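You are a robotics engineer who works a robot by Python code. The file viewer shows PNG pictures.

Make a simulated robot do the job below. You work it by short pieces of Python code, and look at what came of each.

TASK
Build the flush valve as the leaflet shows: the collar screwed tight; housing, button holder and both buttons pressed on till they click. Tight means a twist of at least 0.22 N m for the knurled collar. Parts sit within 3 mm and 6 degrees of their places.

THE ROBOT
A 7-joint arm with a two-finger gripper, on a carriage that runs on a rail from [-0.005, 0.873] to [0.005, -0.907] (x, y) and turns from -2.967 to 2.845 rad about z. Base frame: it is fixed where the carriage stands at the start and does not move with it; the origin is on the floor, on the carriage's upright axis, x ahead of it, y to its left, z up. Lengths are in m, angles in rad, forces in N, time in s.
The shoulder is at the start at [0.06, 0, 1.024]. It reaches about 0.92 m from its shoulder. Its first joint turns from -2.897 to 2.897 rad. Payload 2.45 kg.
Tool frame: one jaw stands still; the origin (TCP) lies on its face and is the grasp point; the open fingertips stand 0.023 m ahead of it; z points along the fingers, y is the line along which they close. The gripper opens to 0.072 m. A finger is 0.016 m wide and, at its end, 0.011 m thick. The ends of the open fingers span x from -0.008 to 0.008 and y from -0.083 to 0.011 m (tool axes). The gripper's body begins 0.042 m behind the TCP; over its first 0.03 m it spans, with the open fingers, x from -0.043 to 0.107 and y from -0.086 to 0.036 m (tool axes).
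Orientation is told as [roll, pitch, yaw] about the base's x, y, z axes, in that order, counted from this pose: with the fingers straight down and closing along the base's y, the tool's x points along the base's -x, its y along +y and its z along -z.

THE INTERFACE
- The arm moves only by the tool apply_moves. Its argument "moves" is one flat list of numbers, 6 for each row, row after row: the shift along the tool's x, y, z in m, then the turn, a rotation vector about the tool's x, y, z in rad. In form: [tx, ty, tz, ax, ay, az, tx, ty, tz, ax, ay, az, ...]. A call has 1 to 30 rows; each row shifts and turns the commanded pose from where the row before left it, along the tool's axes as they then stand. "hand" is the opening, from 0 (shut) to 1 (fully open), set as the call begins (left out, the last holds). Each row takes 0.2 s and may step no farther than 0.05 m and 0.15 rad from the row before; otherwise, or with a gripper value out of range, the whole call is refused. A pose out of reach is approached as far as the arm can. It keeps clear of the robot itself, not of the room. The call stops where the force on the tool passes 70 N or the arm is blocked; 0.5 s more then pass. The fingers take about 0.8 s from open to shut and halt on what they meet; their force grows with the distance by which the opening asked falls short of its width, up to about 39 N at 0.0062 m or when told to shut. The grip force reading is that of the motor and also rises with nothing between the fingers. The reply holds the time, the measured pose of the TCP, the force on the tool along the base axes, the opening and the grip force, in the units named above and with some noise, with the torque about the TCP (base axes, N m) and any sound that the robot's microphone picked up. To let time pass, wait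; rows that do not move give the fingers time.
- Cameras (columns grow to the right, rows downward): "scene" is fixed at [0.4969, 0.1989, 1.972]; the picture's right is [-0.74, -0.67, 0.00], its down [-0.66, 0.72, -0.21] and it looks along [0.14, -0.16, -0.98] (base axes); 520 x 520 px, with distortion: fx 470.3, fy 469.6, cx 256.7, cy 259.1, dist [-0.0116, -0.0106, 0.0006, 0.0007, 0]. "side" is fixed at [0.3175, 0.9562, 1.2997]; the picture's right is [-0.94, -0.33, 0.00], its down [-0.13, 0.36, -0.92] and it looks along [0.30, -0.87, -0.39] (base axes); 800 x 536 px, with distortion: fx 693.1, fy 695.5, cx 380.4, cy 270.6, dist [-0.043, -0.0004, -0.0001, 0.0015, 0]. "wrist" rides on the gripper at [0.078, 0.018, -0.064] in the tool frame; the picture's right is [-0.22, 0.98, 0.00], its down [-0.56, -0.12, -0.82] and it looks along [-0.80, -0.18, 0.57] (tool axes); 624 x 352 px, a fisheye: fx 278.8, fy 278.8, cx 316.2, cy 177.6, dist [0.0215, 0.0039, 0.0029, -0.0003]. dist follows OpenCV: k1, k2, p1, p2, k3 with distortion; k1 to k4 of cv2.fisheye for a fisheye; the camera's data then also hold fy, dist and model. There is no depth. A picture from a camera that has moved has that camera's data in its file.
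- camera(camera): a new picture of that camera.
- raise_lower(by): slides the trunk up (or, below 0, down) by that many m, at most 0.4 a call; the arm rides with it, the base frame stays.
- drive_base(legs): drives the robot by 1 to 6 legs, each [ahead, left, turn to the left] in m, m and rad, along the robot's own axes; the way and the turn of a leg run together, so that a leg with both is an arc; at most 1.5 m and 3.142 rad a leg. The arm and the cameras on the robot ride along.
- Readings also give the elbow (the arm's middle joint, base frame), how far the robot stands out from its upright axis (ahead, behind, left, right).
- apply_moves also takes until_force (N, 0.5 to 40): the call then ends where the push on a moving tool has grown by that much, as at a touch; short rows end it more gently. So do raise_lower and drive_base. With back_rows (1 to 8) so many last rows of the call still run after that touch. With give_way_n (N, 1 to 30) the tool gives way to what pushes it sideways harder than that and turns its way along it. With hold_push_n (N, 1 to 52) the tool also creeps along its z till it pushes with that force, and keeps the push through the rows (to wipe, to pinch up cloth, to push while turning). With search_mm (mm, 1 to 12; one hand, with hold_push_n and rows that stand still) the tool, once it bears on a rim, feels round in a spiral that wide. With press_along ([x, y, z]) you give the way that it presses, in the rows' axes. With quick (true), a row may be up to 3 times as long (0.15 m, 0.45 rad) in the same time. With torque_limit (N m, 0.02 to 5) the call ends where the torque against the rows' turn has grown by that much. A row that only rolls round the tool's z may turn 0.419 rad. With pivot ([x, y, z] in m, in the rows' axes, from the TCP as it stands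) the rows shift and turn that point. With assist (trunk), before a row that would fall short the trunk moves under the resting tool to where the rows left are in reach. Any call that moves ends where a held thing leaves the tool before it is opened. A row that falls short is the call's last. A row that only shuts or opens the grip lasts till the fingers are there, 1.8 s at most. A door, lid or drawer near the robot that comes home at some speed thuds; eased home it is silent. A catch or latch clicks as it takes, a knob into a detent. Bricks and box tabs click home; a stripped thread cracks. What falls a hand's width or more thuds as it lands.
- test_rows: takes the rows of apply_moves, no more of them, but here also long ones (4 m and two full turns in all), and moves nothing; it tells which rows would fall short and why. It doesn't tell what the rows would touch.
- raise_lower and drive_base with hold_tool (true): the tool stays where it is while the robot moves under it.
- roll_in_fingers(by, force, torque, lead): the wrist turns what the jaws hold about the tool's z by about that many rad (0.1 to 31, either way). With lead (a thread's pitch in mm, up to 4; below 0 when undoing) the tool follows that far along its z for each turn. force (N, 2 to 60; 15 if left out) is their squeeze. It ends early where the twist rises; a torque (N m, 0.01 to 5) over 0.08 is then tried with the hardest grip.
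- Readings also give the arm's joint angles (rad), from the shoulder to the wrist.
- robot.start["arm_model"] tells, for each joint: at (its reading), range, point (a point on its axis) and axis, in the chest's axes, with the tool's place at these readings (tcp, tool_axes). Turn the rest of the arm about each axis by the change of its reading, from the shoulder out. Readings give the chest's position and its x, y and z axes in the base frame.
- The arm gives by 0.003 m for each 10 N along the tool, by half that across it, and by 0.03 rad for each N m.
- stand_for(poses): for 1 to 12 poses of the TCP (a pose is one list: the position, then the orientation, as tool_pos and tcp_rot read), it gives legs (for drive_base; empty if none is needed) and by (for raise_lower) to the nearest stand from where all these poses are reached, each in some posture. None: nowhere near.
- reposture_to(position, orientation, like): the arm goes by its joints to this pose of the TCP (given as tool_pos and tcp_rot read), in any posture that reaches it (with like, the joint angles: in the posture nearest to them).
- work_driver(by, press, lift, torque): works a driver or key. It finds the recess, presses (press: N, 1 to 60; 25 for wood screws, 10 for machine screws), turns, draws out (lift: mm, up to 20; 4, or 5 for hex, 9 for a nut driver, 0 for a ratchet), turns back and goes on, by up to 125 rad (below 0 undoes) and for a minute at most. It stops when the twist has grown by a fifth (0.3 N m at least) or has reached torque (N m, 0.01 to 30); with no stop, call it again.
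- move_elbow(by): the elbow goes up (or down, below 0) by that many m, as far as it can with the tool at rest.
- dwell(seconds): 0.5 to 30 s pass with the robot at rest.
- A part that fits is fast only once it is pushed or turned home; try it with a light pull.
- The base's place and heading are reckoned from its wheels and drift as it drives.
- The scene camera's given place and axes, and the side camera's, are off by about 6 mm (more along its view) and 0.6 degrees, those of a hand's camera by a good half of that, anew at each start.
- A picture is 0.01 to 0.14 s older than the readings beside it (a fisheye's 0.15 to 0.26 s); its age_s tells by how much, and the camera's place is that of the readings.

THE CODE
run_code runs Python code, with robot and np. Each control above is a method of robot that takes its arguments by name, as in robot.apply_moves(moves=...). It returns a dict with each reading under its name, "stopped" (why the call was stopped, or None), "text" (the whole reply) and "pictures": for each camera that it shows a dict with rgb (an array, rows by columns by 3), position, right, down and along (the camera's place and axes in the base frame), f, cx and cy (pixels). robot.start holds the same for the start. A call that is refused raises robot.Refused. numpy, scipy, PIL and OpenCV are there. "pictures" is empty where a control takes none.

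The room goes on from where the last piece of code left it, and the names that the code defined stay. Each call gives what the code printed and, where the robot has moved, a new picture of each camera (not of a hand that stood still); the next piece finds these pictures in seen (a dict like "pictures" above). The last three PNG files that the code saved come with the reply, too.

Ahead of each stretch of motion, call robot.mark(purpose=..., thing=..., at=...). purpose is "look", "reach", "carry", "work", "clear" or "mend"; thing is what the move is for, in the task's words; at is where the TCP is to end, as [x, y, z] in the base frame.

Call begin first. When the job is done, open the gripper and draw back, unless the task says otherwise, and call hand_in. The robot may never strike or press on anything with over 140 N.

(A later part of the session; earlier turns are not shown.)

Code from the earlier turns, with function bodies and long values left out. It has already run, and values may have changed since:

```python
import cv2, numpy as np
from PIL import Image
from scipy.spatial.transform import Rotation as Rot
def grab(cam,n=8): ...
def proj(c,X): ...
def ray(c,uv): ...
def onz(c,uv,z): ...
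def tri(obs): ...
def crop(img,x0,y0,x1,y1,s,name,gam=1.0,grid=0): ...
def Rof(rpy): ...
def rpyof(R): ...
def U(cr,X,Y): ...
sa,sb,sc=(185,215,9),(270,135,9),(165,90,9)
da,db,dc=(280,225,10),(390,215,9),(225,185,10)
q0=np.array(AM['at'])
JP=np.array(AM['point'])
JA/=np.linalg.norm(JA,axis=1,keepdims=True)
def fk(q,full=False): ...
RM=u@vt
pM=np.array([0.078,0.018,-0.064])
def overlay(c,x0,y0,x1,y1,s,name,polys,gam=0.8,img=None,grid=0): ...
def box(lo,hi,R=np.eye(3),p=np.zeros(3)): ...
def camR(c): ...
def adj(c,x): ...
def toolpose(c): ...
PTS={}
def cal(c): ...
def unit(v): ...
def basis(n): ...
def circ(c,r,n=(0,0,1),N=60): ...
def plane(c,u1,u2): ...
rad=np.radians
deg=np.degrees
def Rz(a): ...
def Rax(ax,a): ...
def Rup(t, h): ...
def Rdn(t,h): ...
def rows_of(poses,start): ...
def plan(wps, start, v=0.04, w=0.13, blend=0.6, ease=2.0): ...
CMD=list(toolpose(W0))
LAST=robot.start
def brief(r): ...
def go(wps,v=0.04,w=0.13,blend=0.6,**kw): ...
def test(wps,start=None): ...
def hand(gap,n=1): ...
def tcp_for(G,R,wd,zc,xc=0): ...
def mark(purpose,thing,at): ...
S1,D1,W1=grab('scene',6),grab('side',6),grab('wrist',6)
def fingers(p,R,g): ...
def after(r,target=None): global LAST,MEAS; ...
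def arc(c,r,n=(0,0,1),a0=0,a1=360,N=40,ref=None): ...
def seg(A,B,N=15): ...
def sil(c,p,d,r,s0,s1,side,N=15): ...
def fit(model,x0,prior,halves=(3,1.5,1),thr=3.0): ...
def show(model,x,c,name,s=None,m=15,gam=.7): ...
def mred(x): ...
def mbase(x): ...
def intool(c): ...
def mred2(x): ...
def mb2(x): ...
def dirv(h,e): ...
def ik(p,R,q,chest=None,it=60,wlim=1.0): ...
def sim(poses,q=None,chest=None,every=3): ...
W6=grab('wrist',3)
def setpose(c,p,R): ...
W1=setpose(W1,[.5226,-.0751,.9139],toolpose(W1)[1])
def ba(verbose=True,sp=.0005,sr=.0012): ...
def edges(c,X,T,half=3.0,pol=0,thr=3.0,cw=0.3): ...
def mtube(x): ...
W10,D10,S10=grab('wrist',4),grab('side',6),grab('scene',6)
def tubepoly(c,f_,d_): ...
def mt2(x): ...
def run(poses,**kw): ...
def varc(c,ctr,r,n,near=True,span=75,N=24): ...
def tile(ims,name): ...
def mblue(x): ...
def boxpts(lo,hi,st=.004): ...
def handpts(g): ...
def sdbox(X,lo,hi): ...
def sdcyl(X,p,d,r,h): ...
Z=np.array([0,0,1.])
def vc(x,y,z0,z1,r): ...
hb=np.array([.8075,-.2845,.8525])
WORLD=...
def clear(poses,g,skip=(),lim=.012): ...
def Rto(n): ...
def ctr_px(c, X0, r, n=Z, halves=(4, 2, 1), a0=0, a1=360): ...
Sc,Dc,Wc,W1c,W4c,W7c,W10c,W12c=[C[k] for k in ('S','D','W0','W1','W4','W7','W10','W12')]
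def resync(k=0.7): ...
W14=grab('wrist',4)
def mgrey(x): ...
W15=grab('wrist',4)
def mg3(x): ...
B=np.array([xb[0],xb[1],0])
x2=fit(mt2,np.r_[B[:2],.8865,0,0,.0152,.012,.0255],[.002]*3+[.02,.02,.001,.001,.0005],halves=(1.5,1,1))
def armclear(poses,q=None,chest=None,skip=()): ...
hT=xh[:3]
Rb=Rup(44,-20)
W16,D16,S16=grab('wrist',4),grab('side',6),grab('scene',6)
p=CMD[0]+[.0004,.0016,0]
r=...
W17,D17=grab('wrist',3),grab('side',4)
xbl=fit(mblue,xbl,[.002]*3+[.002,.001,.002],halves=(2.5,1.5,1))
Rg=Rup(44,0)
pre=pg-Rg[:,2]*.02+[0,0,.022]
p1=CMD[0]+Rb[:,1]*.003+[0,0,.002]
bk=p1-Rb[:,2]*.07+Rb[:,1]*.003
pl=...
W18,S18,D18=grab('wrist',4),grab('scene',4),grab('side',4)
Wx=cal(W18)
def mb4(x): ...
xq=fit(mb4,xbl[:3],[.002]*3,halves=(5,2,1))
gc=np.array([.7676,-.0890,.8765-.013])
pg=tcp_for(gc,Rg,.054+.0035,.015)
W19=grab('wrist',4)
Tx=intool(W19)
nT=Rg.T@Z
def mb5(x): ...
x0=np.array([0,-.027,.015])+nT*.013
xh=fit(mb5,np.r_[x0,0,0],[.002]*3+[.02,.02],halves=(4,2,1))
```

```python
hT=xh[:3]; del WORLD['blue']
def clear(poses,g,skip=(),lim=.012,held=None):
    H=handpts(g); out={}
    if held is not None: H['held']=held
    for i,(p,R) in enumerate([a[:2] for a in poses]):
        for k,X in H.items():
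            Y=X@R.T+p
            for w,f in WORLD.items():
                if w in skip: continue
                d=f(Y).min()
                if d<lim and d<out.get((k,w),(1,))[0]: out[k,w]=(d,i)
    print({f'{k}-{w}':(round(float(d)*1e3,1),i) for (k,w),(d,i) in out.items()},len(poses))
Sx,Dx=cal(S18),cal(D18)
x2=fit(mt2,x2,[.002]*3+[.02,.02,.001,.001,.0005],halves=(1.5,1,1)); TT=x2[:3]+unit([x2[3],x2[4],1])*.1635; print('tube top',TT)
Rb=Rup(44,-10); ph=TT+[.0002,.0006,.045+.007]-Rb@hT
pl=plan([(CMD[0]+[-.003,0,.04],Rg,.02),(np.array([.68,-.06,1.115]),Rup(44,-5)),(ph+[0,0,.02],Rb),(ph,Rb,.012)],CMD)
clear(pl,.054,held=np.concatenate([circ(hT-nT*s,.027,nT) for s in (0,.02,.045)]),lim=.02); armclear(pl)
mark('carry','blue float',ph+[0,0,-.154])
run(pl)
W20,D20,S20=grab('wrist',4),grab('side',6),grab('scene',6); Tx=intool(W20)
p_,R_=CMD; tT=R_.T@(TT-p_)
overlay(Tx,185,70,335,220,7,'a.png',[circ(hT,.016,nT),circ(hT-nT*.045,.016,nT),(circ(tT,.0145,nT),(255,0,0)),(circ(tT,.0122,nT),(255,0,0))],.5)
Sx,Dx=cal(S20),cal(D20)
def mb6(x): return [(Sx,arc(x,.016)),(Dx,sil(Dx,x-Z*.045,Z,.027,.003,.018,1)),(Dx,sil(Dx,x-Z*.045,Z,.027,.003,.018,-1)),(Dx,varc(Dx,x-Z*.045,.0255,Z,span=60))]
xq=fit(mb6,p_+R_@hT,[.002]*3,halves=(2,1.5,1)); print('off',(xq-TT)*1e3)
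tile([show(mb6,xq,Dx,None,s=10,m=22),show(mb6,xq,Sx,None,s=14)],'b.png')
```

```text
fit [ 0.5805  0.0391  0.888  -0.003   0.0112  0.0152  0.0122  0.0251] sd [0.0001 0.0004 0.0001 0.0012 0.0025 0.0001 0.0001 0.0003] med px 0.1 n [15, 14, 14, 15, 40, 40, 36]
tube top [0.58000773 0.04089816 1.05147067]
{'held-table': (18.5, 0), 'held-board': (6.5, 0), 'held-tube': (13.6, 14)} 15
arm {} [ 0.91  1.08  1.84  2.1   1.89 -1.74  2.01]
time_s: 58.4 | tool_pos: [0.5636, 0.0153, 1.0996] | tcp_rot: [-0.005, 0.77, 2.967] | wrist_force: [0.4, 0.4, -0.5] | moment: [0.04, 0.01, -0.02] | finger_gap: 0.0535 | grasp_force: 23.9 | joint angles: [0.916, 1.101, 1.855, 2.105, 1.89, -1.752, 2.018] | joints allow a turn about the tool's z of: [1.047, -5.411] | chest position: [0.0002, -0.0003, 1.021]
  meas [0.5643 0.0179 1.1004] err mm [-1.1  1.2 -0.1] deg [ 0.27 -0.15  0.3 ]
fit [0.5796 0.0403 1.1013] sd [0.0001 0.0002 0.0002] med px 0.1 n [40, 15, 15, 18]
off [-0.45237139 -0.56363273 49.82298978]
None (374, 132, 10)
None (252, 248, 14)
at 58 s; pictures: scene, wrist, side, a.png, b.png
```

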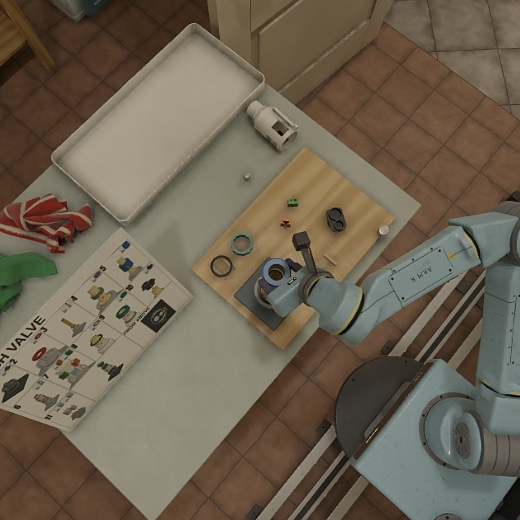

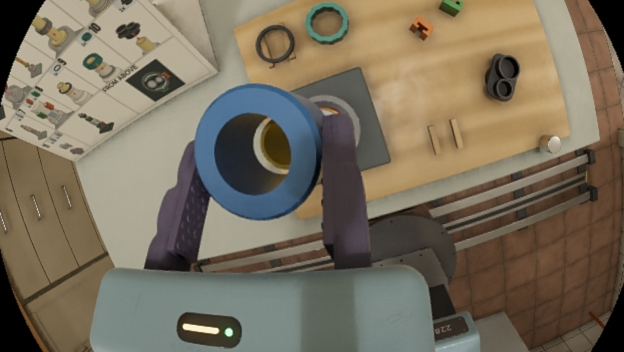

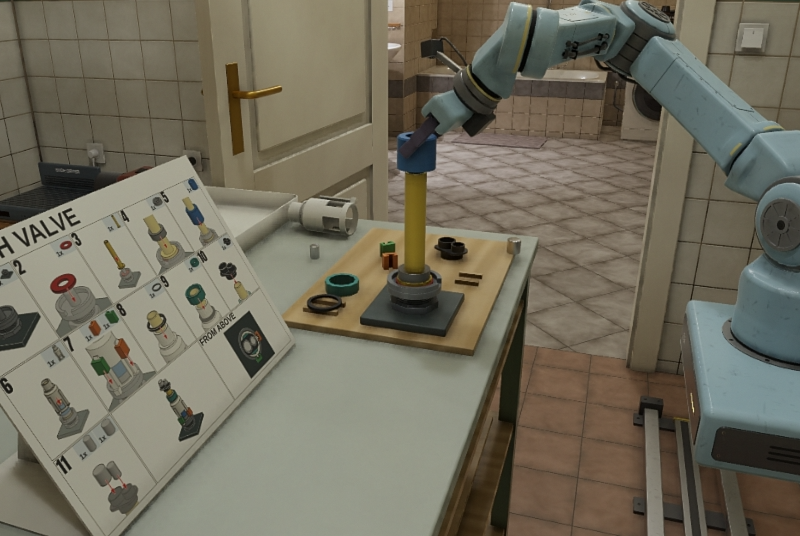

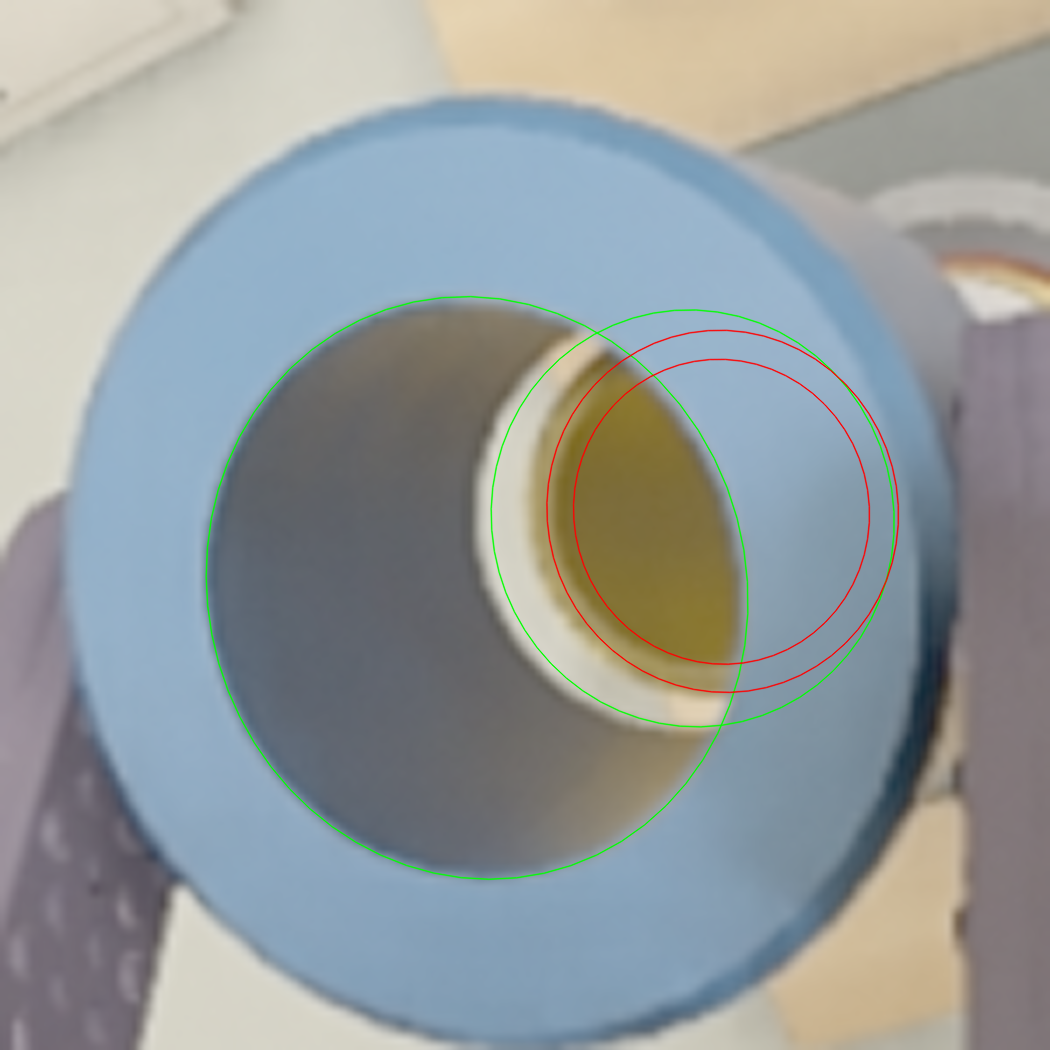

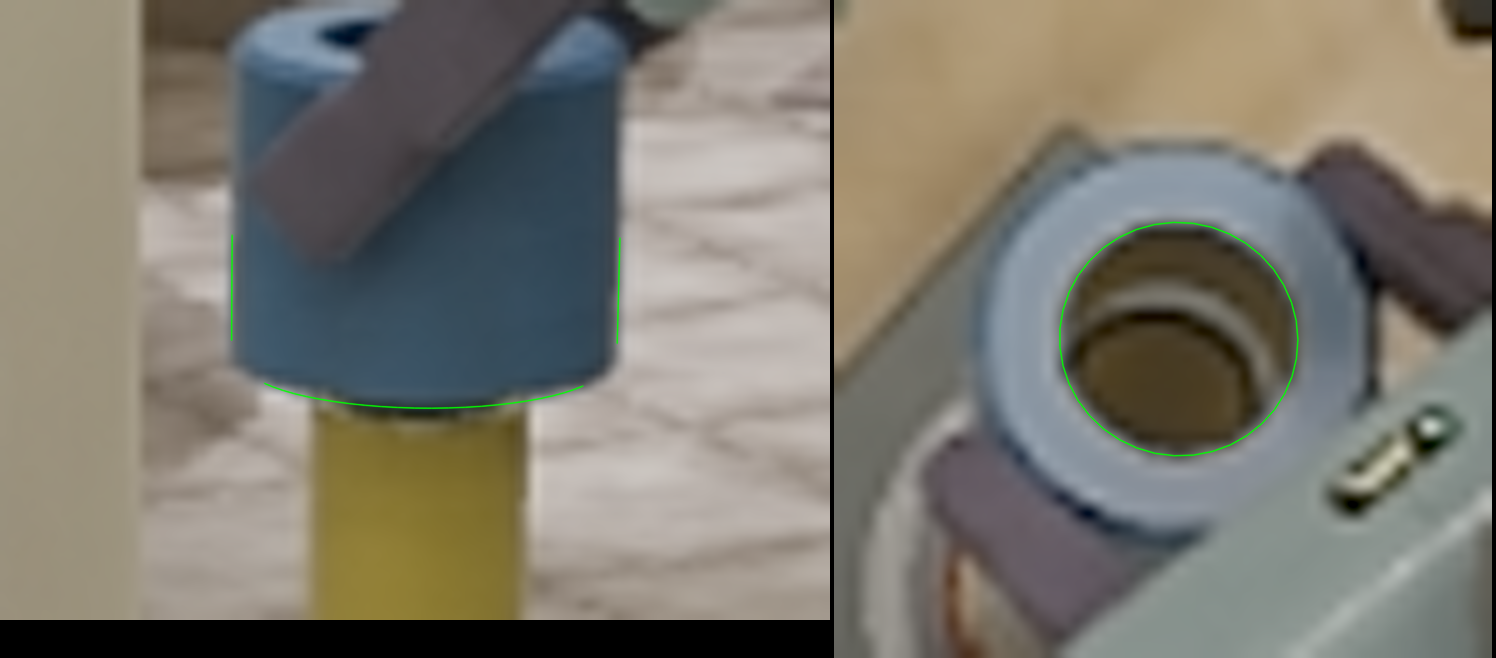

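```python
p=CMD[0]+[.0005,.0002,0]
r=go([(p+[0,0,-.003],Rb),(p+[0,0,-.028],Rb)],v=.005,blend=0,until_force=5)
if not r['stopped']:
    pe=p+[0,.0003,0]; pe[2]=.9495-(Rb@hT)[2]
    r=go([(pe+[0,0,.007],Rb)],v=.018)
    r=go([(pe+[0,0,-.003],Rb)],v=.003,blend=0,until_force=4)
W21,D21=grab('wrist',3),grab('side',4)
crop(D21,365,190,485,310,8,'a.png',.7)
print(CMD[0]+Rb@hT)
```

```text
time_s: 60.0 | tool_pos: [0.5644, 0.0166, 1.0724] | tcp_rot: [-0.003, 0.77, 2.968] | wrist_force: [-0.3, 0.2, -0.5] | moment: [0.0, 0.01, 0.0] | finger_gap: 0.0535 | grasp_force: 23.5 | joint angles: [0.902, 1.141, 1.808, 2.147, 1.827, -1.751, 2.063] | joints allow a turn about the tool's z of: [0.873, -5.411] | chest position: [-0.0001, 0.0005, 1.0226]
  meas [0.5653 0.0189 1.0728] err mm [-0.6  2.1  0.2] deg [ 0.16 -0.19  0.14]
time_s: 62.3 | tool_pos: [0.564, 0.017, 0.9535] | tcp_rot: [-0.003, 0.77, 2.968] | wrist_force: [0.2, 0.0, 0.7] | moment: [-0.03, 0.02, 0.0] | finger_gap: 0.0535 | grasp_force: 23.1 | joint angles: [0.855, 1.323, 1.59, 2.264, 1.545, -1.765, 2.217] | joints allow a turn about the tool's z of: [0.698, -5.236] | chest position: [-0.0001, -0.0005, 1.0213]
  meas [0.565  0.0188 0.953 ] err mm [-1.   1.6 -0.6] deg [ 0.08 -0.03  0.15]
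time_s: 63.6 | tool_pos: [0.5643, 0.0175, 0.9475] | tcp_rot: [-0.005, 0.77, 2.966] | wrist_force: [0.1, 0.0, -0.4] | moment: [-0.01, 0.0, 0.0] | finger_gap: 0.0535 | grasp_force: 23.7 | joint angles: [0.853, 1.337, 1.583, 2.265, 1.532, -1.768, 2.218] | joints allow a turn about the tool's z of: [0.698, -5.236] | chest position: [-0.0001, -0.0005, 1.0213] | stopped in row 4: the force on the tool changed by as much as was asked; the commanded pose now lies on the row's line, as far along as the tool got
  meas [0.5654 0.0182 0.9498] err mm [-0.5  1.1  6.2] deg [ 0.18 -0.12  0.2 ]
  STOP: stopped in row 4: the force on the tool changed by as much as was asked; the commanded pose now lies on the row's line, as far along as the tool got [0.5654 0.0182 0.9498]
  CMD [0.5659 0.0171 0.9487]
[0.58070773 0.04199816 0.951601  ]
at 64 s; pictures: scene, wrist, side, a.png
```

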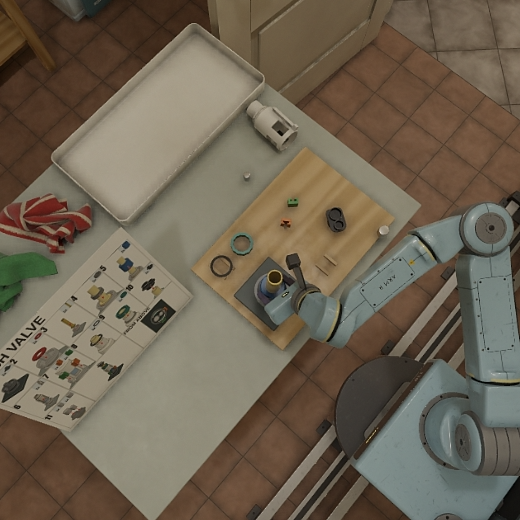

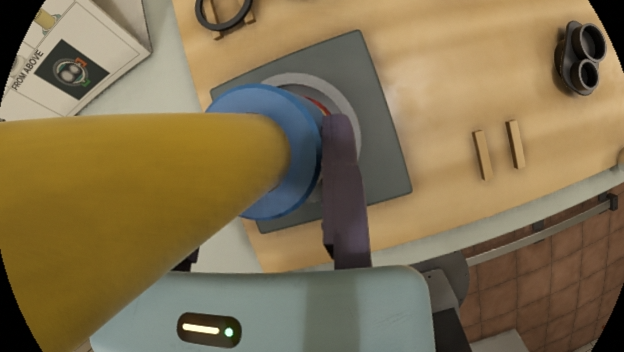

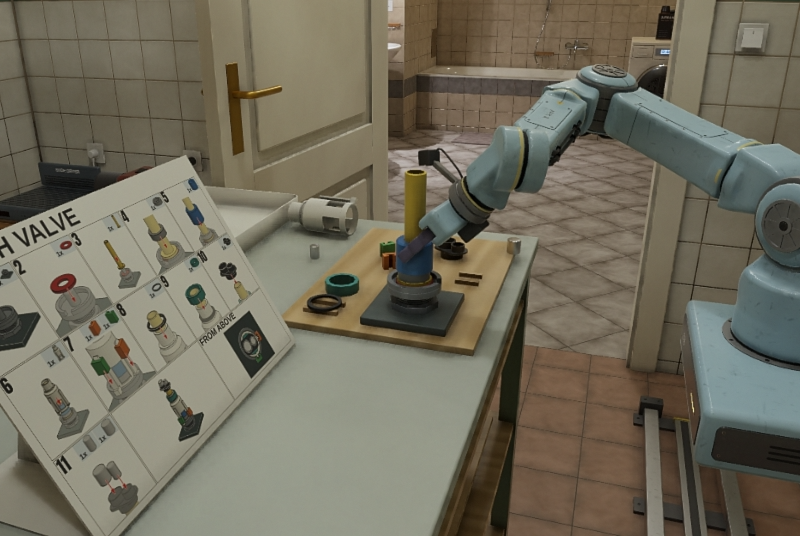

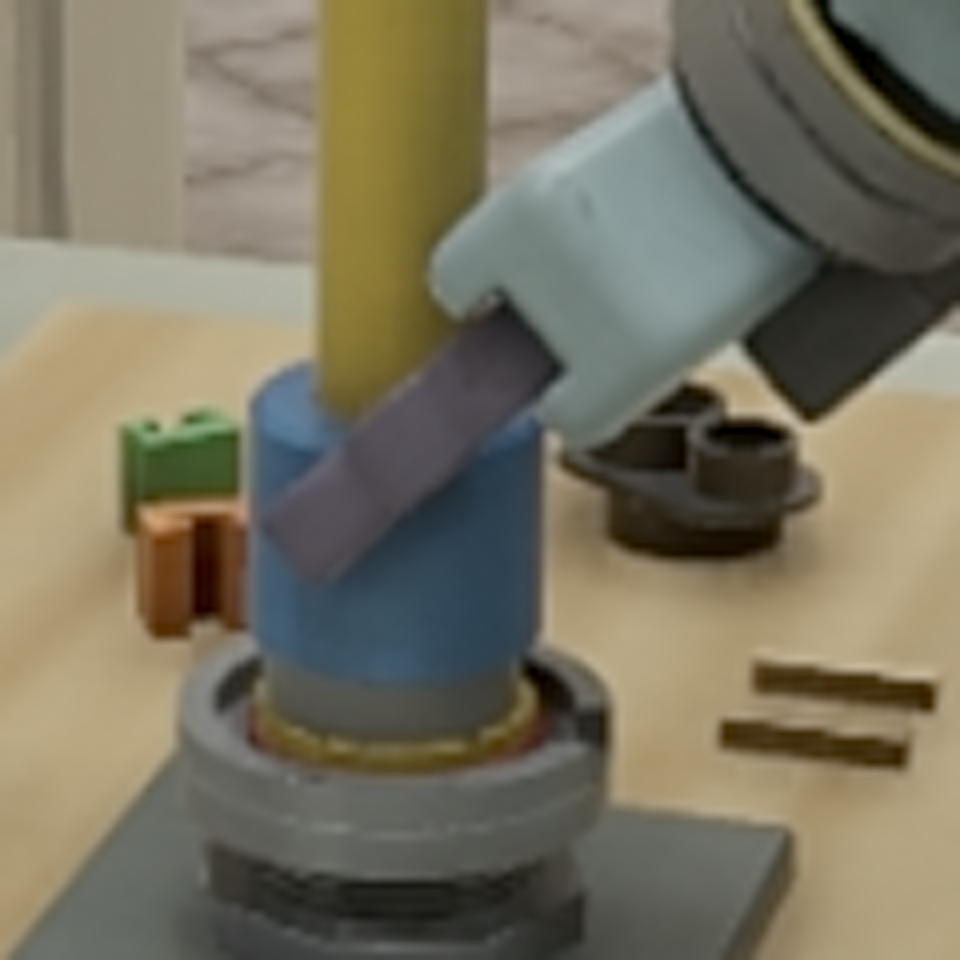

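```python
W14c,W15c,W18c=cal(W14),cal(W15),cal(W18)
c12,c14=(0,135,9),(10,160,8)
def hframe(x):
    a=dirv(x[3],x[4]); u=unit(Z-a*a[2]); k=Rot.from_rotvec(a*x[5]).apply(u); return x[:3],np.c_[k,np.cross(a,k),a]
def mh(x):
    p,R=hframe(x); a=R[:,2]; k=R[:,0]; ro,ri,rn,H=x[6:10]
    o=[(W12c,arc(p,ro,a,100,280,ref=k)),(W12c,arc(p,ri,a,-60,60,ref=k)),(Dc,arc(p,ri,a,200,340,ref=k)),(Sc,arc(p,ri,a,-120,30,ref=k))]
    o+=[(Sc,sil(Sc,p,a,ro,.005,.095,-1)),(Sc,sil(Sc,p,a,rn,.115,.135,1,8)),(Sc,sil(Sc,p,a,rn,.115,.135,-1,8)),(Sc,varc(Sc,p+a*H,rn,a,span=70))]
    o+=[(Dc,sil(Dc,p,a,ro,.06,.095,1)),(Dc,sil(Dc,p,a,rn,.118,.135,1,8)),(Dc,varc(Dc,p+a*H,rn,a,span=70))]
    o+=[(W12c,sil(W12c,p,a,ro,.005,.06,-1)),(W12c,sil(W12c,p,a,ro,.02,.09,1)),(W14c,sil(W14c,p,a,ro,.02,.09,1)),(W10c,sil(W10c,p,a,ro,.005,.09,-1))]
    return o
xH=fit(mh,np.r_[hb,rad(-5),0,rad(40),.033,.030,.02,.137],[.003]*3+[.03,.01,1e-4,.002,.002,.002,.004],halves=(3,2,1.5,1)); print(deg(xH[3:6]))
tile([show(mh,xH,c,None,s=7,m=10) for c in (Sc,W12c)],'a.png'); tile([show(mh,xH,c,None,s=7,m=10) for c in (Dc,W14c,W10c)],'b.png')
p,R=hframe(xH)
F={'key_b1':[(W12c,U(c12,352,527)),(W14c,U(c14,658,488))],'key_b2':[(W12c,U(c12,341,671)),(W14c,U(c14,617,663))],
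'key_in1':[(W12c,U(c12,476,545)),(W14c,U(c14,797,549))],'key_in2':[(W12c,U(c12,464,685)),(W14c,U(c14,758,724))],
'rail_top1':[(W12c,U(c12,78,540)),(W14c,U(c14,217,453))],
'rail2_top':[(W12c,U(c12,381,298)),(W14c,U(c14,598,285))],'rail2_bot_out':[(W12c,U(c12,693,205)),(W14c,U(c14,1066,232))],'rail2_bot_in':[(W12c,U(c12,690,240)),(W14c,U(c14,1059,270))],
'stop2':[(W12c,U(c12,727,163)),(W14c,U(c14,1117,191))],
'win_t':[(W12c,U(c12,260,747)),(W14c,U(c14,408,738)),(Sc,U(sc,1024,270))],'win_b':[(W12c,U(c12,422,750)),(W14c,U(c14,665,798)),(Sc,U(sc,1117,352))],
'win_t2':[(W12c,U(c12,425,953)),(W14c,U(c14,557,1040)),(Sc,U(sc,960,334)),(Dc,U(dc,1010,208))],'win2_t':[(W12c,U(c12,277,503)),(W14c,U(c14,484,463))],
'rail_topD':[(Dc,U(dc,947,108)),(Sc,U(sc,975,165))]}
for k,o in F.items():
    X,e=tri(o); L=R.T@(X-p); print(k,L.round(4),'r',np.hypot(*L[:2]).round(4),'ang',deg(np.arctan2(L[1],L[0])).round(1),e)
```

```text
fit [ 0.8083 -0.2851  0.8534 -0.0715  0.0005  0.6981  0.0334  0.0295  0.0206  0.1361] sd [0.0001 0.0001 0.0001 0.0014 0.002  0.0001 0.     0.0001 0.0002 0.0003] med px 0.13 n [21, 38, 40, 40, 15, 8, 8, 24, 15, 8, 22, 15, 15, 14, 15]
[-4.09911181  0.02961504 39.99999988]
None (236, 89, 7)
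None (23, 158, 7)
None (277, 187, 7)
None (58, 190, 7)
None (562, 135, 7)
key_b1 [ 0.0459  0.0046 -0.0012] r 0.0462 ang 5.7 [array([-0. , -0.1]), array([0. , 0.1])]
key_b2 [ 0.0472 -0.0068 -0.0041] r 0.0476 ang -8.1 [array([-0.1, -0.3]), array([0.1, 0.4])]
key_in1 [0.033  0.0053 0.0001] r 0.0334 ang 9.2 [array([-0.1, -0.2]), array([0.1, 0.4])]
key_in2 [ 0.0337 -0.0064 -0.0014] r 0.0343 ang -10.8 [array([-0. , -0.1]), array([0. , 0.2])]
rail_top1 [0.0444 0.0055 0.0701] r 0.0447 ang 7.0 [array([0.1, 0.1]), array([-0.1, -0.2])]
rail2_top [0.0058 0.039  0.0828] r 0.0394 ang 81.6 [array([0., 0.]), array([-0. , -0.1])]
rail2_bot_out [0.006  0.0422 0.0132] r 0.0426 ang 81.9 [array([0. , 0.1]), array([-0. , -0.1])]
rail2_bot_in [0.0063 0.0386 0.0123] r 0.0391 ang 80.7 [array([0. , 0.1]), array([-0. , -0.1])]
stop2 [0.005  0.0463 0.0097] r 0.0465 ang 83.8 [array([0., 0.]), array([-0., -0.])]
win_t [ 0.03   -0.0119  0.0494] r 0.0322 ang -21.7 [array([ 0.2, -0.6]), array([-0.3,  0.8]), array([ 0., -0.])]
win_b [ 0.0301 -0.0116  0.0128] r 0.0323 ang -21.1 [array([-0.1, -0.2]), array([-0.9, -0.2]), array([-0. ,  0.3])]
win_t2 [ 0.0108 -0.0307  0.0482] r 0.0326 ang -70.7 [array([-0.4, -0.2]), array([-0.7, -0.1]), array([-0.1,  0.3]), array([0.1, 0.1])]
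win2_t [0.0325 0.0103 0.0453] r 0.0341 ang 17.6 [array([-0., -0.]), array([0., 0.])]
rail_topD [ 0.0402 -0.0062  0.0815] r 0.0406 ang -8.8 [array([0.3, 0. ]), array([-0.2, -0.1])]
at 64 s; pictures: a.png, b.png
```

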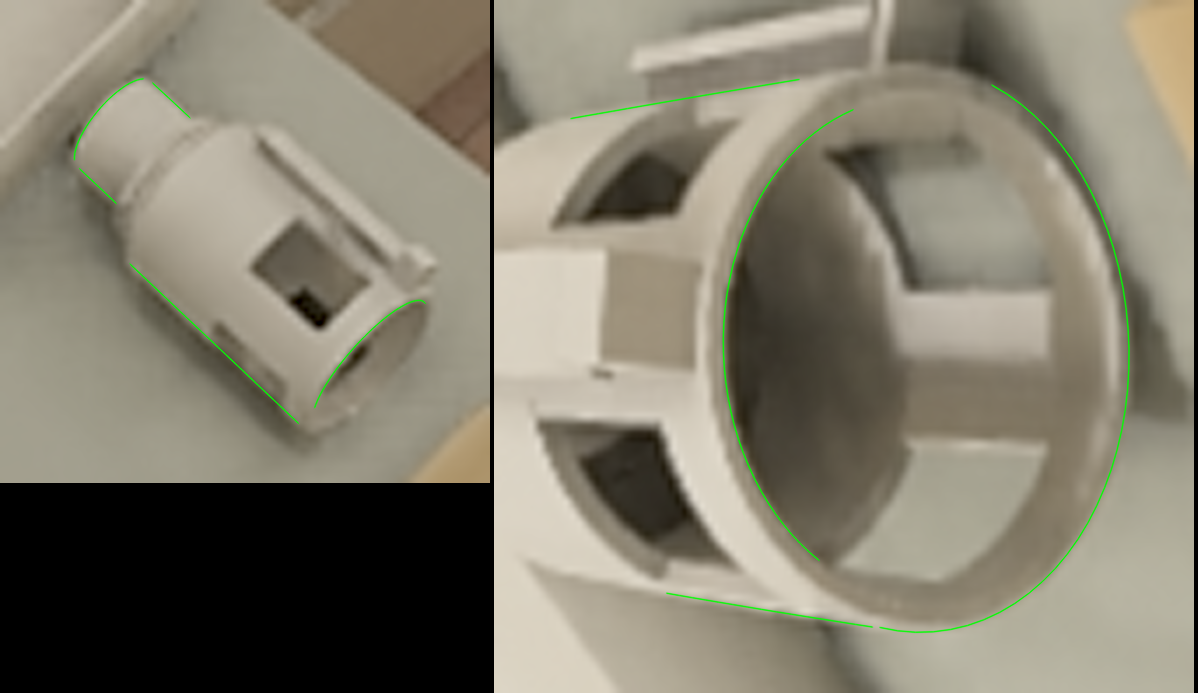

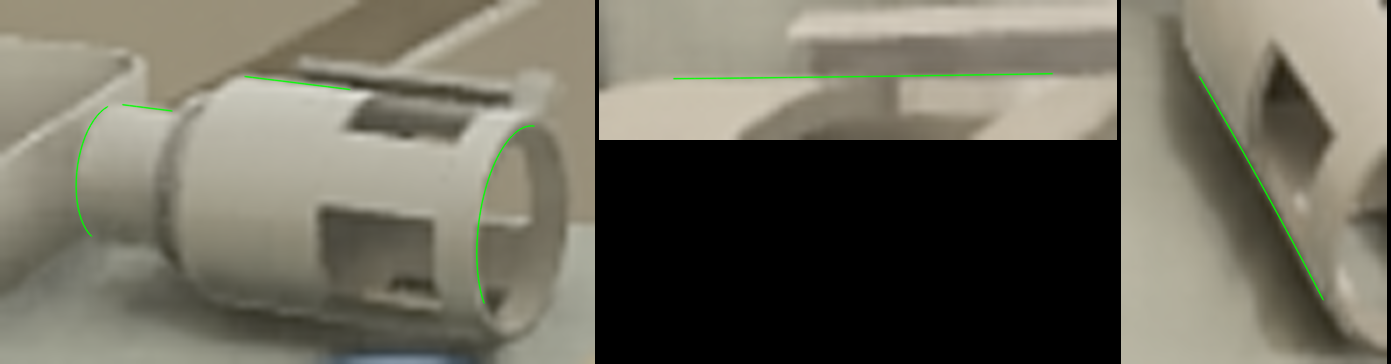

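```python
def axes(q):
    T=np.eye(4); ax=[]
    for i in range(7):
        ax.append(T[:3,:3]@JA[i]); R=Rot.from_rotvec(JA[i]*(q[i]-q0[i])).as_matrix(); E=np.eye(4); E[:3,:3]=R; E[:3,3]=JP[i]-R@JP[i]; T=T@E
    return np.array(ax)
ims=[]
for c,w,q in ((D1,W1,[0.372,0.6,0.281,1.965,-0.459,0.712,-0.094]),(D10,W10,[0.941,1.4,1.164,2.354,-0.169,-1.604,2.581]),(D16,W16,[0.794,1.229,1.888,2.114,2.025,-2.183,2.407]),(D21,W21,[0.853,1.337,1.583,2.265,1.532,-1.768,2.218]),(S20,W20,[0.916,1.101,1.855,2.105,1.89,-1.752,2.018]),(S10,W10,[0.941,1.4,1.164,2.354,-0.169,-1.604,2.581])):
    c=cal(c); p_,R_=toolpose(w); wc=p_-R_[:,2]*.1816; a6=axes(q)[5]; u=proj(c,wc+R_[:,2]*.05)[0].astype(int); x0,y0=max(u[0]-85,0),max(u[1]-85,0)
    ims.append(overlay(c,x0,y0,x0+170,y0+170,3.4,None,[circ(wc,.047,a6),(circ(wc,.063,c['position']-wc),(255,0,0)),seg(wc-a6*.04,wc+a6*.04)[0]]+[(X,(0,255,255)) for X in box([-.043,-.018,-.085],[-.02,.018,-.047],R_,p_)]))
Image.fromarray(np.vstack([np.hstack(ims[:3]),np.hstack(ims[3:])])).save('a.png')
def medge(x): return [(c,seg([x[0],.0,.8195],[x[1],.25,.8195],30)) for c in (Sc,)]
xe=fit(medge,[.442,.44],[.005,.005])
n=onz(cal(W6),[U((150,0,4),*a) for a in ((193,278),(234,323),(372,219),(381,284))],.8897); print(n, deg(np.arctan2(n[:,1]-.0415,n[:,0]-.5803))%360)
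print(deg(np.arctan2(*(PTS['Pfl']-PTS['Pnl']+PTS['Pfr']-PTS['Pnr'])[[1,0]])),deg(np.arctan2(*(PTS['Bfl']-PTS['Bnl']+PTS['Bfr']-PTS['Bnr'])[[1,0]])))
```

```text
fit [0.4407 0.4383] sd [0.0003 0.0003] med px 0.05 n [30]
[[0.54146191 0.03125644 0.8897    ]
 [0.54743786 0.0326841  0.8897    ]
 [0.54094983 0.05007449 0.8897    ]
 [0.54760689 0.04824304 0.8897    ]] [194.77530707 195.01710648 167.70727967 168.34601876]
0.22535277308626867 0.41102247211449017
at 64 s; pictures: a.png
```

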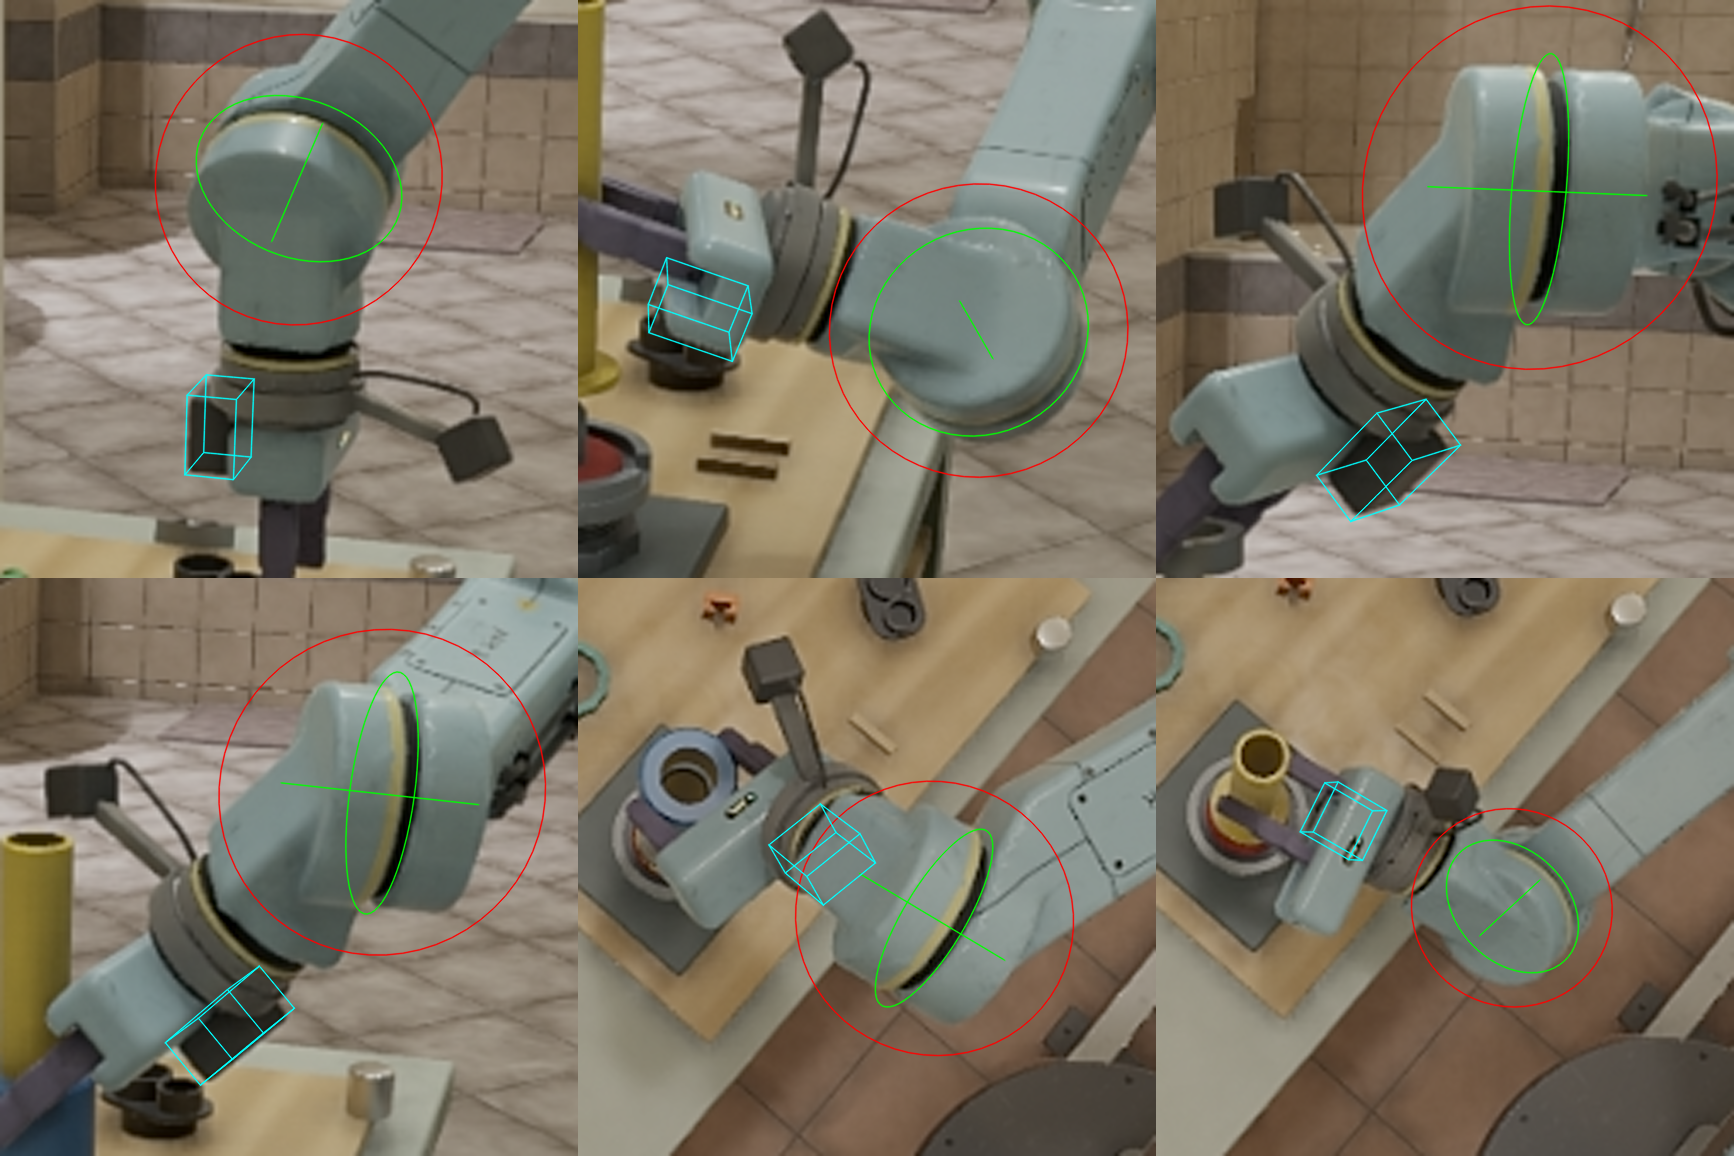

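```python
def handpts(g):
    u=np.random.RandomState(0).randn(700,3); u/=np.linalg.norm(u,axis=1,keepdims=True)
    return dict(fix=np.r_[boxpts([-.008,0,0],[.008,.011,.023],.003),boxpts([-.008,0,-.031],[.008,.016,0],.003)],mov=np.r_[boxpts([-.008,-g-.011,0],[.008,-g,.023],.003),boxpts([-.008,-g-.016,-.031],[.008,-g,0],.003)],
      body=boxpts([-.0225,-.086,-.076],[.0225,.025,-.042]),block=boxpts([-.043,-.017,-.084],[-.02,.017,-.047],.003),
      link=np.concatenate([circ([0,0,z],.037) for z in np.arange(-.18,-.075,.008)]),wrist=u*.055+[0,0,-.1816],
      cam=boxpts([-.014,-.014,-.026],[.014,.014,0.002])@RM.T+pM,brk=np.concatenate([seg([.03,.007,-.088],[.085,.019,-.071])[0]+o for o in ([0,.005,.005],[0,-.005,.005],[0,.005,-.005],[0,-.005,-.005])]))
def sdhouse(p,R):
    def f(X):
        L=(X-p)@R; O=np.zeros(3)
        return np.min([sdcyl(L,O,Z,.0334,.102),sdcyl(L,O,Z,.027,.112),sdcyl(L,O,Z,.0203,.136),sdbox(L,[.03,-.006,.01],[.0425,.006,.083]),sdbox(L,[-.006,.03,.01],[.006,.0425,.083]),sdbox(L,[.03,-.006,0],[.0465,.006,.012]),sdbox(L,[-.006,.03,.009],[.006,.0465,.012])],0)
    return f
xH[5]=rad(39); pH,RH=hframe(xH)
WORLD['housing']=sdhouse(pH,RH); WORLD['table']=lambda X:sdbox(X,[.440,-.392,.78],[1.4,.7,.8196]); WORLD['float']=vc(B[0],B[1],.9,.951,.027)
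def Hfinal(ang=180.6): return Rz(ang)
for roll,a,s in ((8,22,.056),(8,23,.058),(10,22,.055),(5,22,.056)):
    Rg=Rax(RH[:,2],roll)@Rup(a,deg(xH[3])); pg=tcp_for(pH+RH[:,2]*s,Rg,.0668,.016)
    wc=pg-Rg[:,2]*.1816; print(roll,a,s,'wc',wc.round(3),'reach',np.linalg.norm(wc-[.0617,-.31,1.024]).round(4)); clear([(pg,Rg)],.072,lim=.006)
    d={k:round(WORLD['housing'](X@Rg.T+pg).min(),4) for k,X in (('tip',boxpts([-.008,.001,0],[.008,.011,.023],.001)),)}; print(d)
    Rf=Hfinal()@RH.T@Rg; pf=np.array([B[0],B[1],.8825])-Rf@(Rg.T@(pH-pg)); clear([(pf,Rf)],.067,skip=('housing',),lim=.02)
print(onz(Dc,[[640,372],[700,385]],0),onz(Sc,[[280,95],[385,10]],0))
```

```text
8 22 0.056 wc [ 0.786 -0.342  1.03 ] reach 0.7252
{'fix-housing': (0.0, 0), 'mov-housing': (5.2, 0), 'body-housing': (3.2, 0), 'block-housing': (2.4, 0)} 1
{'tip': np.float64(0.001)}
{'fix-tube': (18.2, 0), 'fix-float': (6.4, 0), 'mov-tube': (18.4, 0), 'mov-float': (6.6, 0), 'body-seat': (7.8, 0), 'body-float': (18.8, 0), 'block-plate': (19.4, 0), 'block-seat': (4.6, 0), 'link-table': (18.8, 0), 'wrist-table': (2.7, 0), 'wrist-board': (18.5, 0)} 1
8 23 0.058 wc [ 0.785 -0.342  1.029] reach 0.724
{'fix-housing': (0.0, 0), 'mov-housing': (5.2, 0), 'body-housing': (3.5, 0), 'block-housing': (1.1, 0)} 1
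{'tip': np.float64(0.001)}
{'fix-tube': (18.2, 0), 'fix-float': (6.4, 0), 'mov-tube': (18.4, 0), 'mov-float': (6.6, 0), 'body-seat': (8.5, 0), 'body-float': (17.9, 0), 'block-plate': (19.6, 0), 'block-seat': (3.6, 0), 'link-table': (17.5, 0), 'wrist-table': (1.2, 0), 'wrist-board': (17.0, 0)} 1
10 22 0.055 wc [ 0.785 -0.348  1.028] reach 0.724
{'fix-housing': (0.0, 0), 'mov-housing': (5.2, 0), 'body-housing': (1.8, 0), 'block-housing': (2.6, 0)} 1
{'tip': np.float64(0.001)}
{'fix-tube': (18.2, 0), 'fix-float': (6.4, 0), 'mov-tube': (18.4, 0), 'mov-float': (6.6, 0), 'body-seat': (7.1, 0), 'body-float': (19.1, 0), 'block-plate': (18.9, 0), 'block-seat': (4.6, 0), 'link-table': (18.5, 0), 'wrist-table': (2.9, 0), 'wrist-board': (19.8, 0)} 1
5 22 0.056 wc [ 0.787 -0.333  1.033] reach 0.7255
{'fix-housing': (0.0, 0), 'mov-housing': (5.2, 0), 'body-housing': (3.8, 0), 'block-housing': (3.5, 0)} 1
{'tip': np.float64(0.001)}
{'fix-tube': (18.2, 0), 'fix-float': (6.4, 0), 'mov-tube': (18.4, 0), 'mov-float': (6.6, 0), 'body-seat': (7.8, 0), 'body-float': (18.8, 0), 'block-plate': (18.9, 0), 'block-seat': (4.6, 0), 'link-table': (17.3, 0), 'link-board': (19.9, 0), 'wrist-table': (0.1, 0), 'wrist-board': (15.2, 0)} 1
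[[ 0.13685936 -1.37778606  0.        ]
 [-0.06344169 -1.35111176  0.        ]] [[ 1.22824985 -0.80313929  0.        ]
 [ 1.15498755 -1.5035448  -0.        ]]
at 64 s; pictures: none, as the robot has not moved
```

```python
p1=CMD[0]+Rb[:,1]*.003+[0,0,.001]
Rk=Rup(36,-5); bk=p1+[-.062,-.005,.07]
pl=plan([(p1-Rb[:,2]*.04+Rb[:,1]*.003,Rb,.02),(bk,Rk,.025)],(p1,Rb)); clear(pl,.072,lim=.02)
clear([(bk+[0,-y,0],Rk) for y in np.arange(0,.32,.01)],.072,lim=.03)
mark('clear','blue float',bk)
run([(CMD[0],Rb),(p1,Rb)],hand=1.0); run(pl)
D22,S22=grab('side',6),grab('scene',6)
mark('reach','housing',bk+[0,-.31,0])
r=robot.drive_base(legs=[[0,-.31,0]]); print(r['text']); after(r)
W23,D23,S23=grab('wrist',4),grab('side',6),grab('scene',6)
overlay(cal(W23),0,0,624,352,2.6,'a.png',[np.array([v]) for v in PTS.values()])
p_,R_=toolpose(W23); u=proj(cal(D23),p_)[0].astype(int)
overlay(cal(D23),u[0]-50,u[1]-60,u[0]+50,u[1]+40,8,'b.png',fingers(p_,R_,.072))
```

```text
{'fix-tube': (14.8, 0), 'fix-float': (3.0, 0), 'mov-float': (14.1, 1), 'body-tube': (11.2, 0), 'cam-tube': (18.9, 0)} 6
{} 32
time_s: 64.8 | tool_pos: [0.5641, 0.0159, 0.9478] | tcp_rot: [-0.006, 0.771, 2.96] | wrist_force: [-0.1, -0.1, 0.6] | moment: [0.02, 0.02, 0.01] | finger_gap: 0.0715 | grasp_force: 0.1 | joint angles: [0.859, 1.332, 1.581, 2.267, 1.536, -1.768, 2.224] | joints allow a turn about the tool's z of: [0.698, -5.236] | chest position: [-0.0001, -0.0006, 1.0214]
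  meas [0.5641 0.0174 0.949 ] err mm [-1.3  3.2 -0.7] deg [ 0.21 -0.15 -0.32]
time_s: 66.4 | tool_pos: [0.5025, 0.0119, 1.0186] | tcp_rot: [-0.002, 0.627, 3.055] | wrist_force: [0.4, 0.0, -0.6] | moment: [0.03, 0.0, -0.04] | finger_gap: 0.0715 | grasp_force: 0.1 | joint angles: [0.991, 1.175, 1.799, 2.332, 1.892, -1.686, 2.049] | joints allow a turn about the tool's z of: [1.047, -5.585] | chest position: [-0.0002, -0.0004, 1.0218]
  meas [0.5043 0.0129 1.0205] err mm [0.9 3.8 0.8] deg [-0.05  0.08  0.05]
time_s: 68.7
tool_pos: [0.5036, -0.2985, 1.0176]
tcp_rot: [0.0, 0.627, 3.05]
wrist_force: [0.1, -0.7, -0.3]
moment: [-0.02, 0.02, -0.04]
finger_gap: 0.0715
grasp_force: 0.1
joint angles: [0.991, 1.175, 1.799, 2.334, 1.892, -1.686, 2.051]
elbow: [0.2965, -0.5976, 1.1903]
trunk travel left (down, up): [-0.505, 0.085]
robot x, y, heading: [0.0059, -0.3061, -0.008]
stands out: [0.547, 0.228, 1.39, 0.813]
chest position: [0.0013, -0.3056, 1.0229]
chest axes: [[1.0, -0.0056, -0.0001], [0.0056, 1.0, 0.0], [0.0001, 0.0, 1.0]]
time_s: 68.7 | tool_pos: [0.5036, -0.2985, 1.0176] | tcp_rot: [0.0, 0.627, 3.05] | wrist_force: [0.1, -0.7, -0.3] | moment: [-0.02, 0.02, -0.04] | finger_gap: 0.0715 | grasp_force: 0.1 | joint angles: [0.991, 1.175, 1.799, 2.334, 1.892, -1.686, 2.051] | chest position: [0.0013, -0.3056, 1.0229]
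  STOP: None [ 0.5048 -0.2962  1.0188]
at 69 s; pictures: scene, wrist, side, a.png, b.png
```

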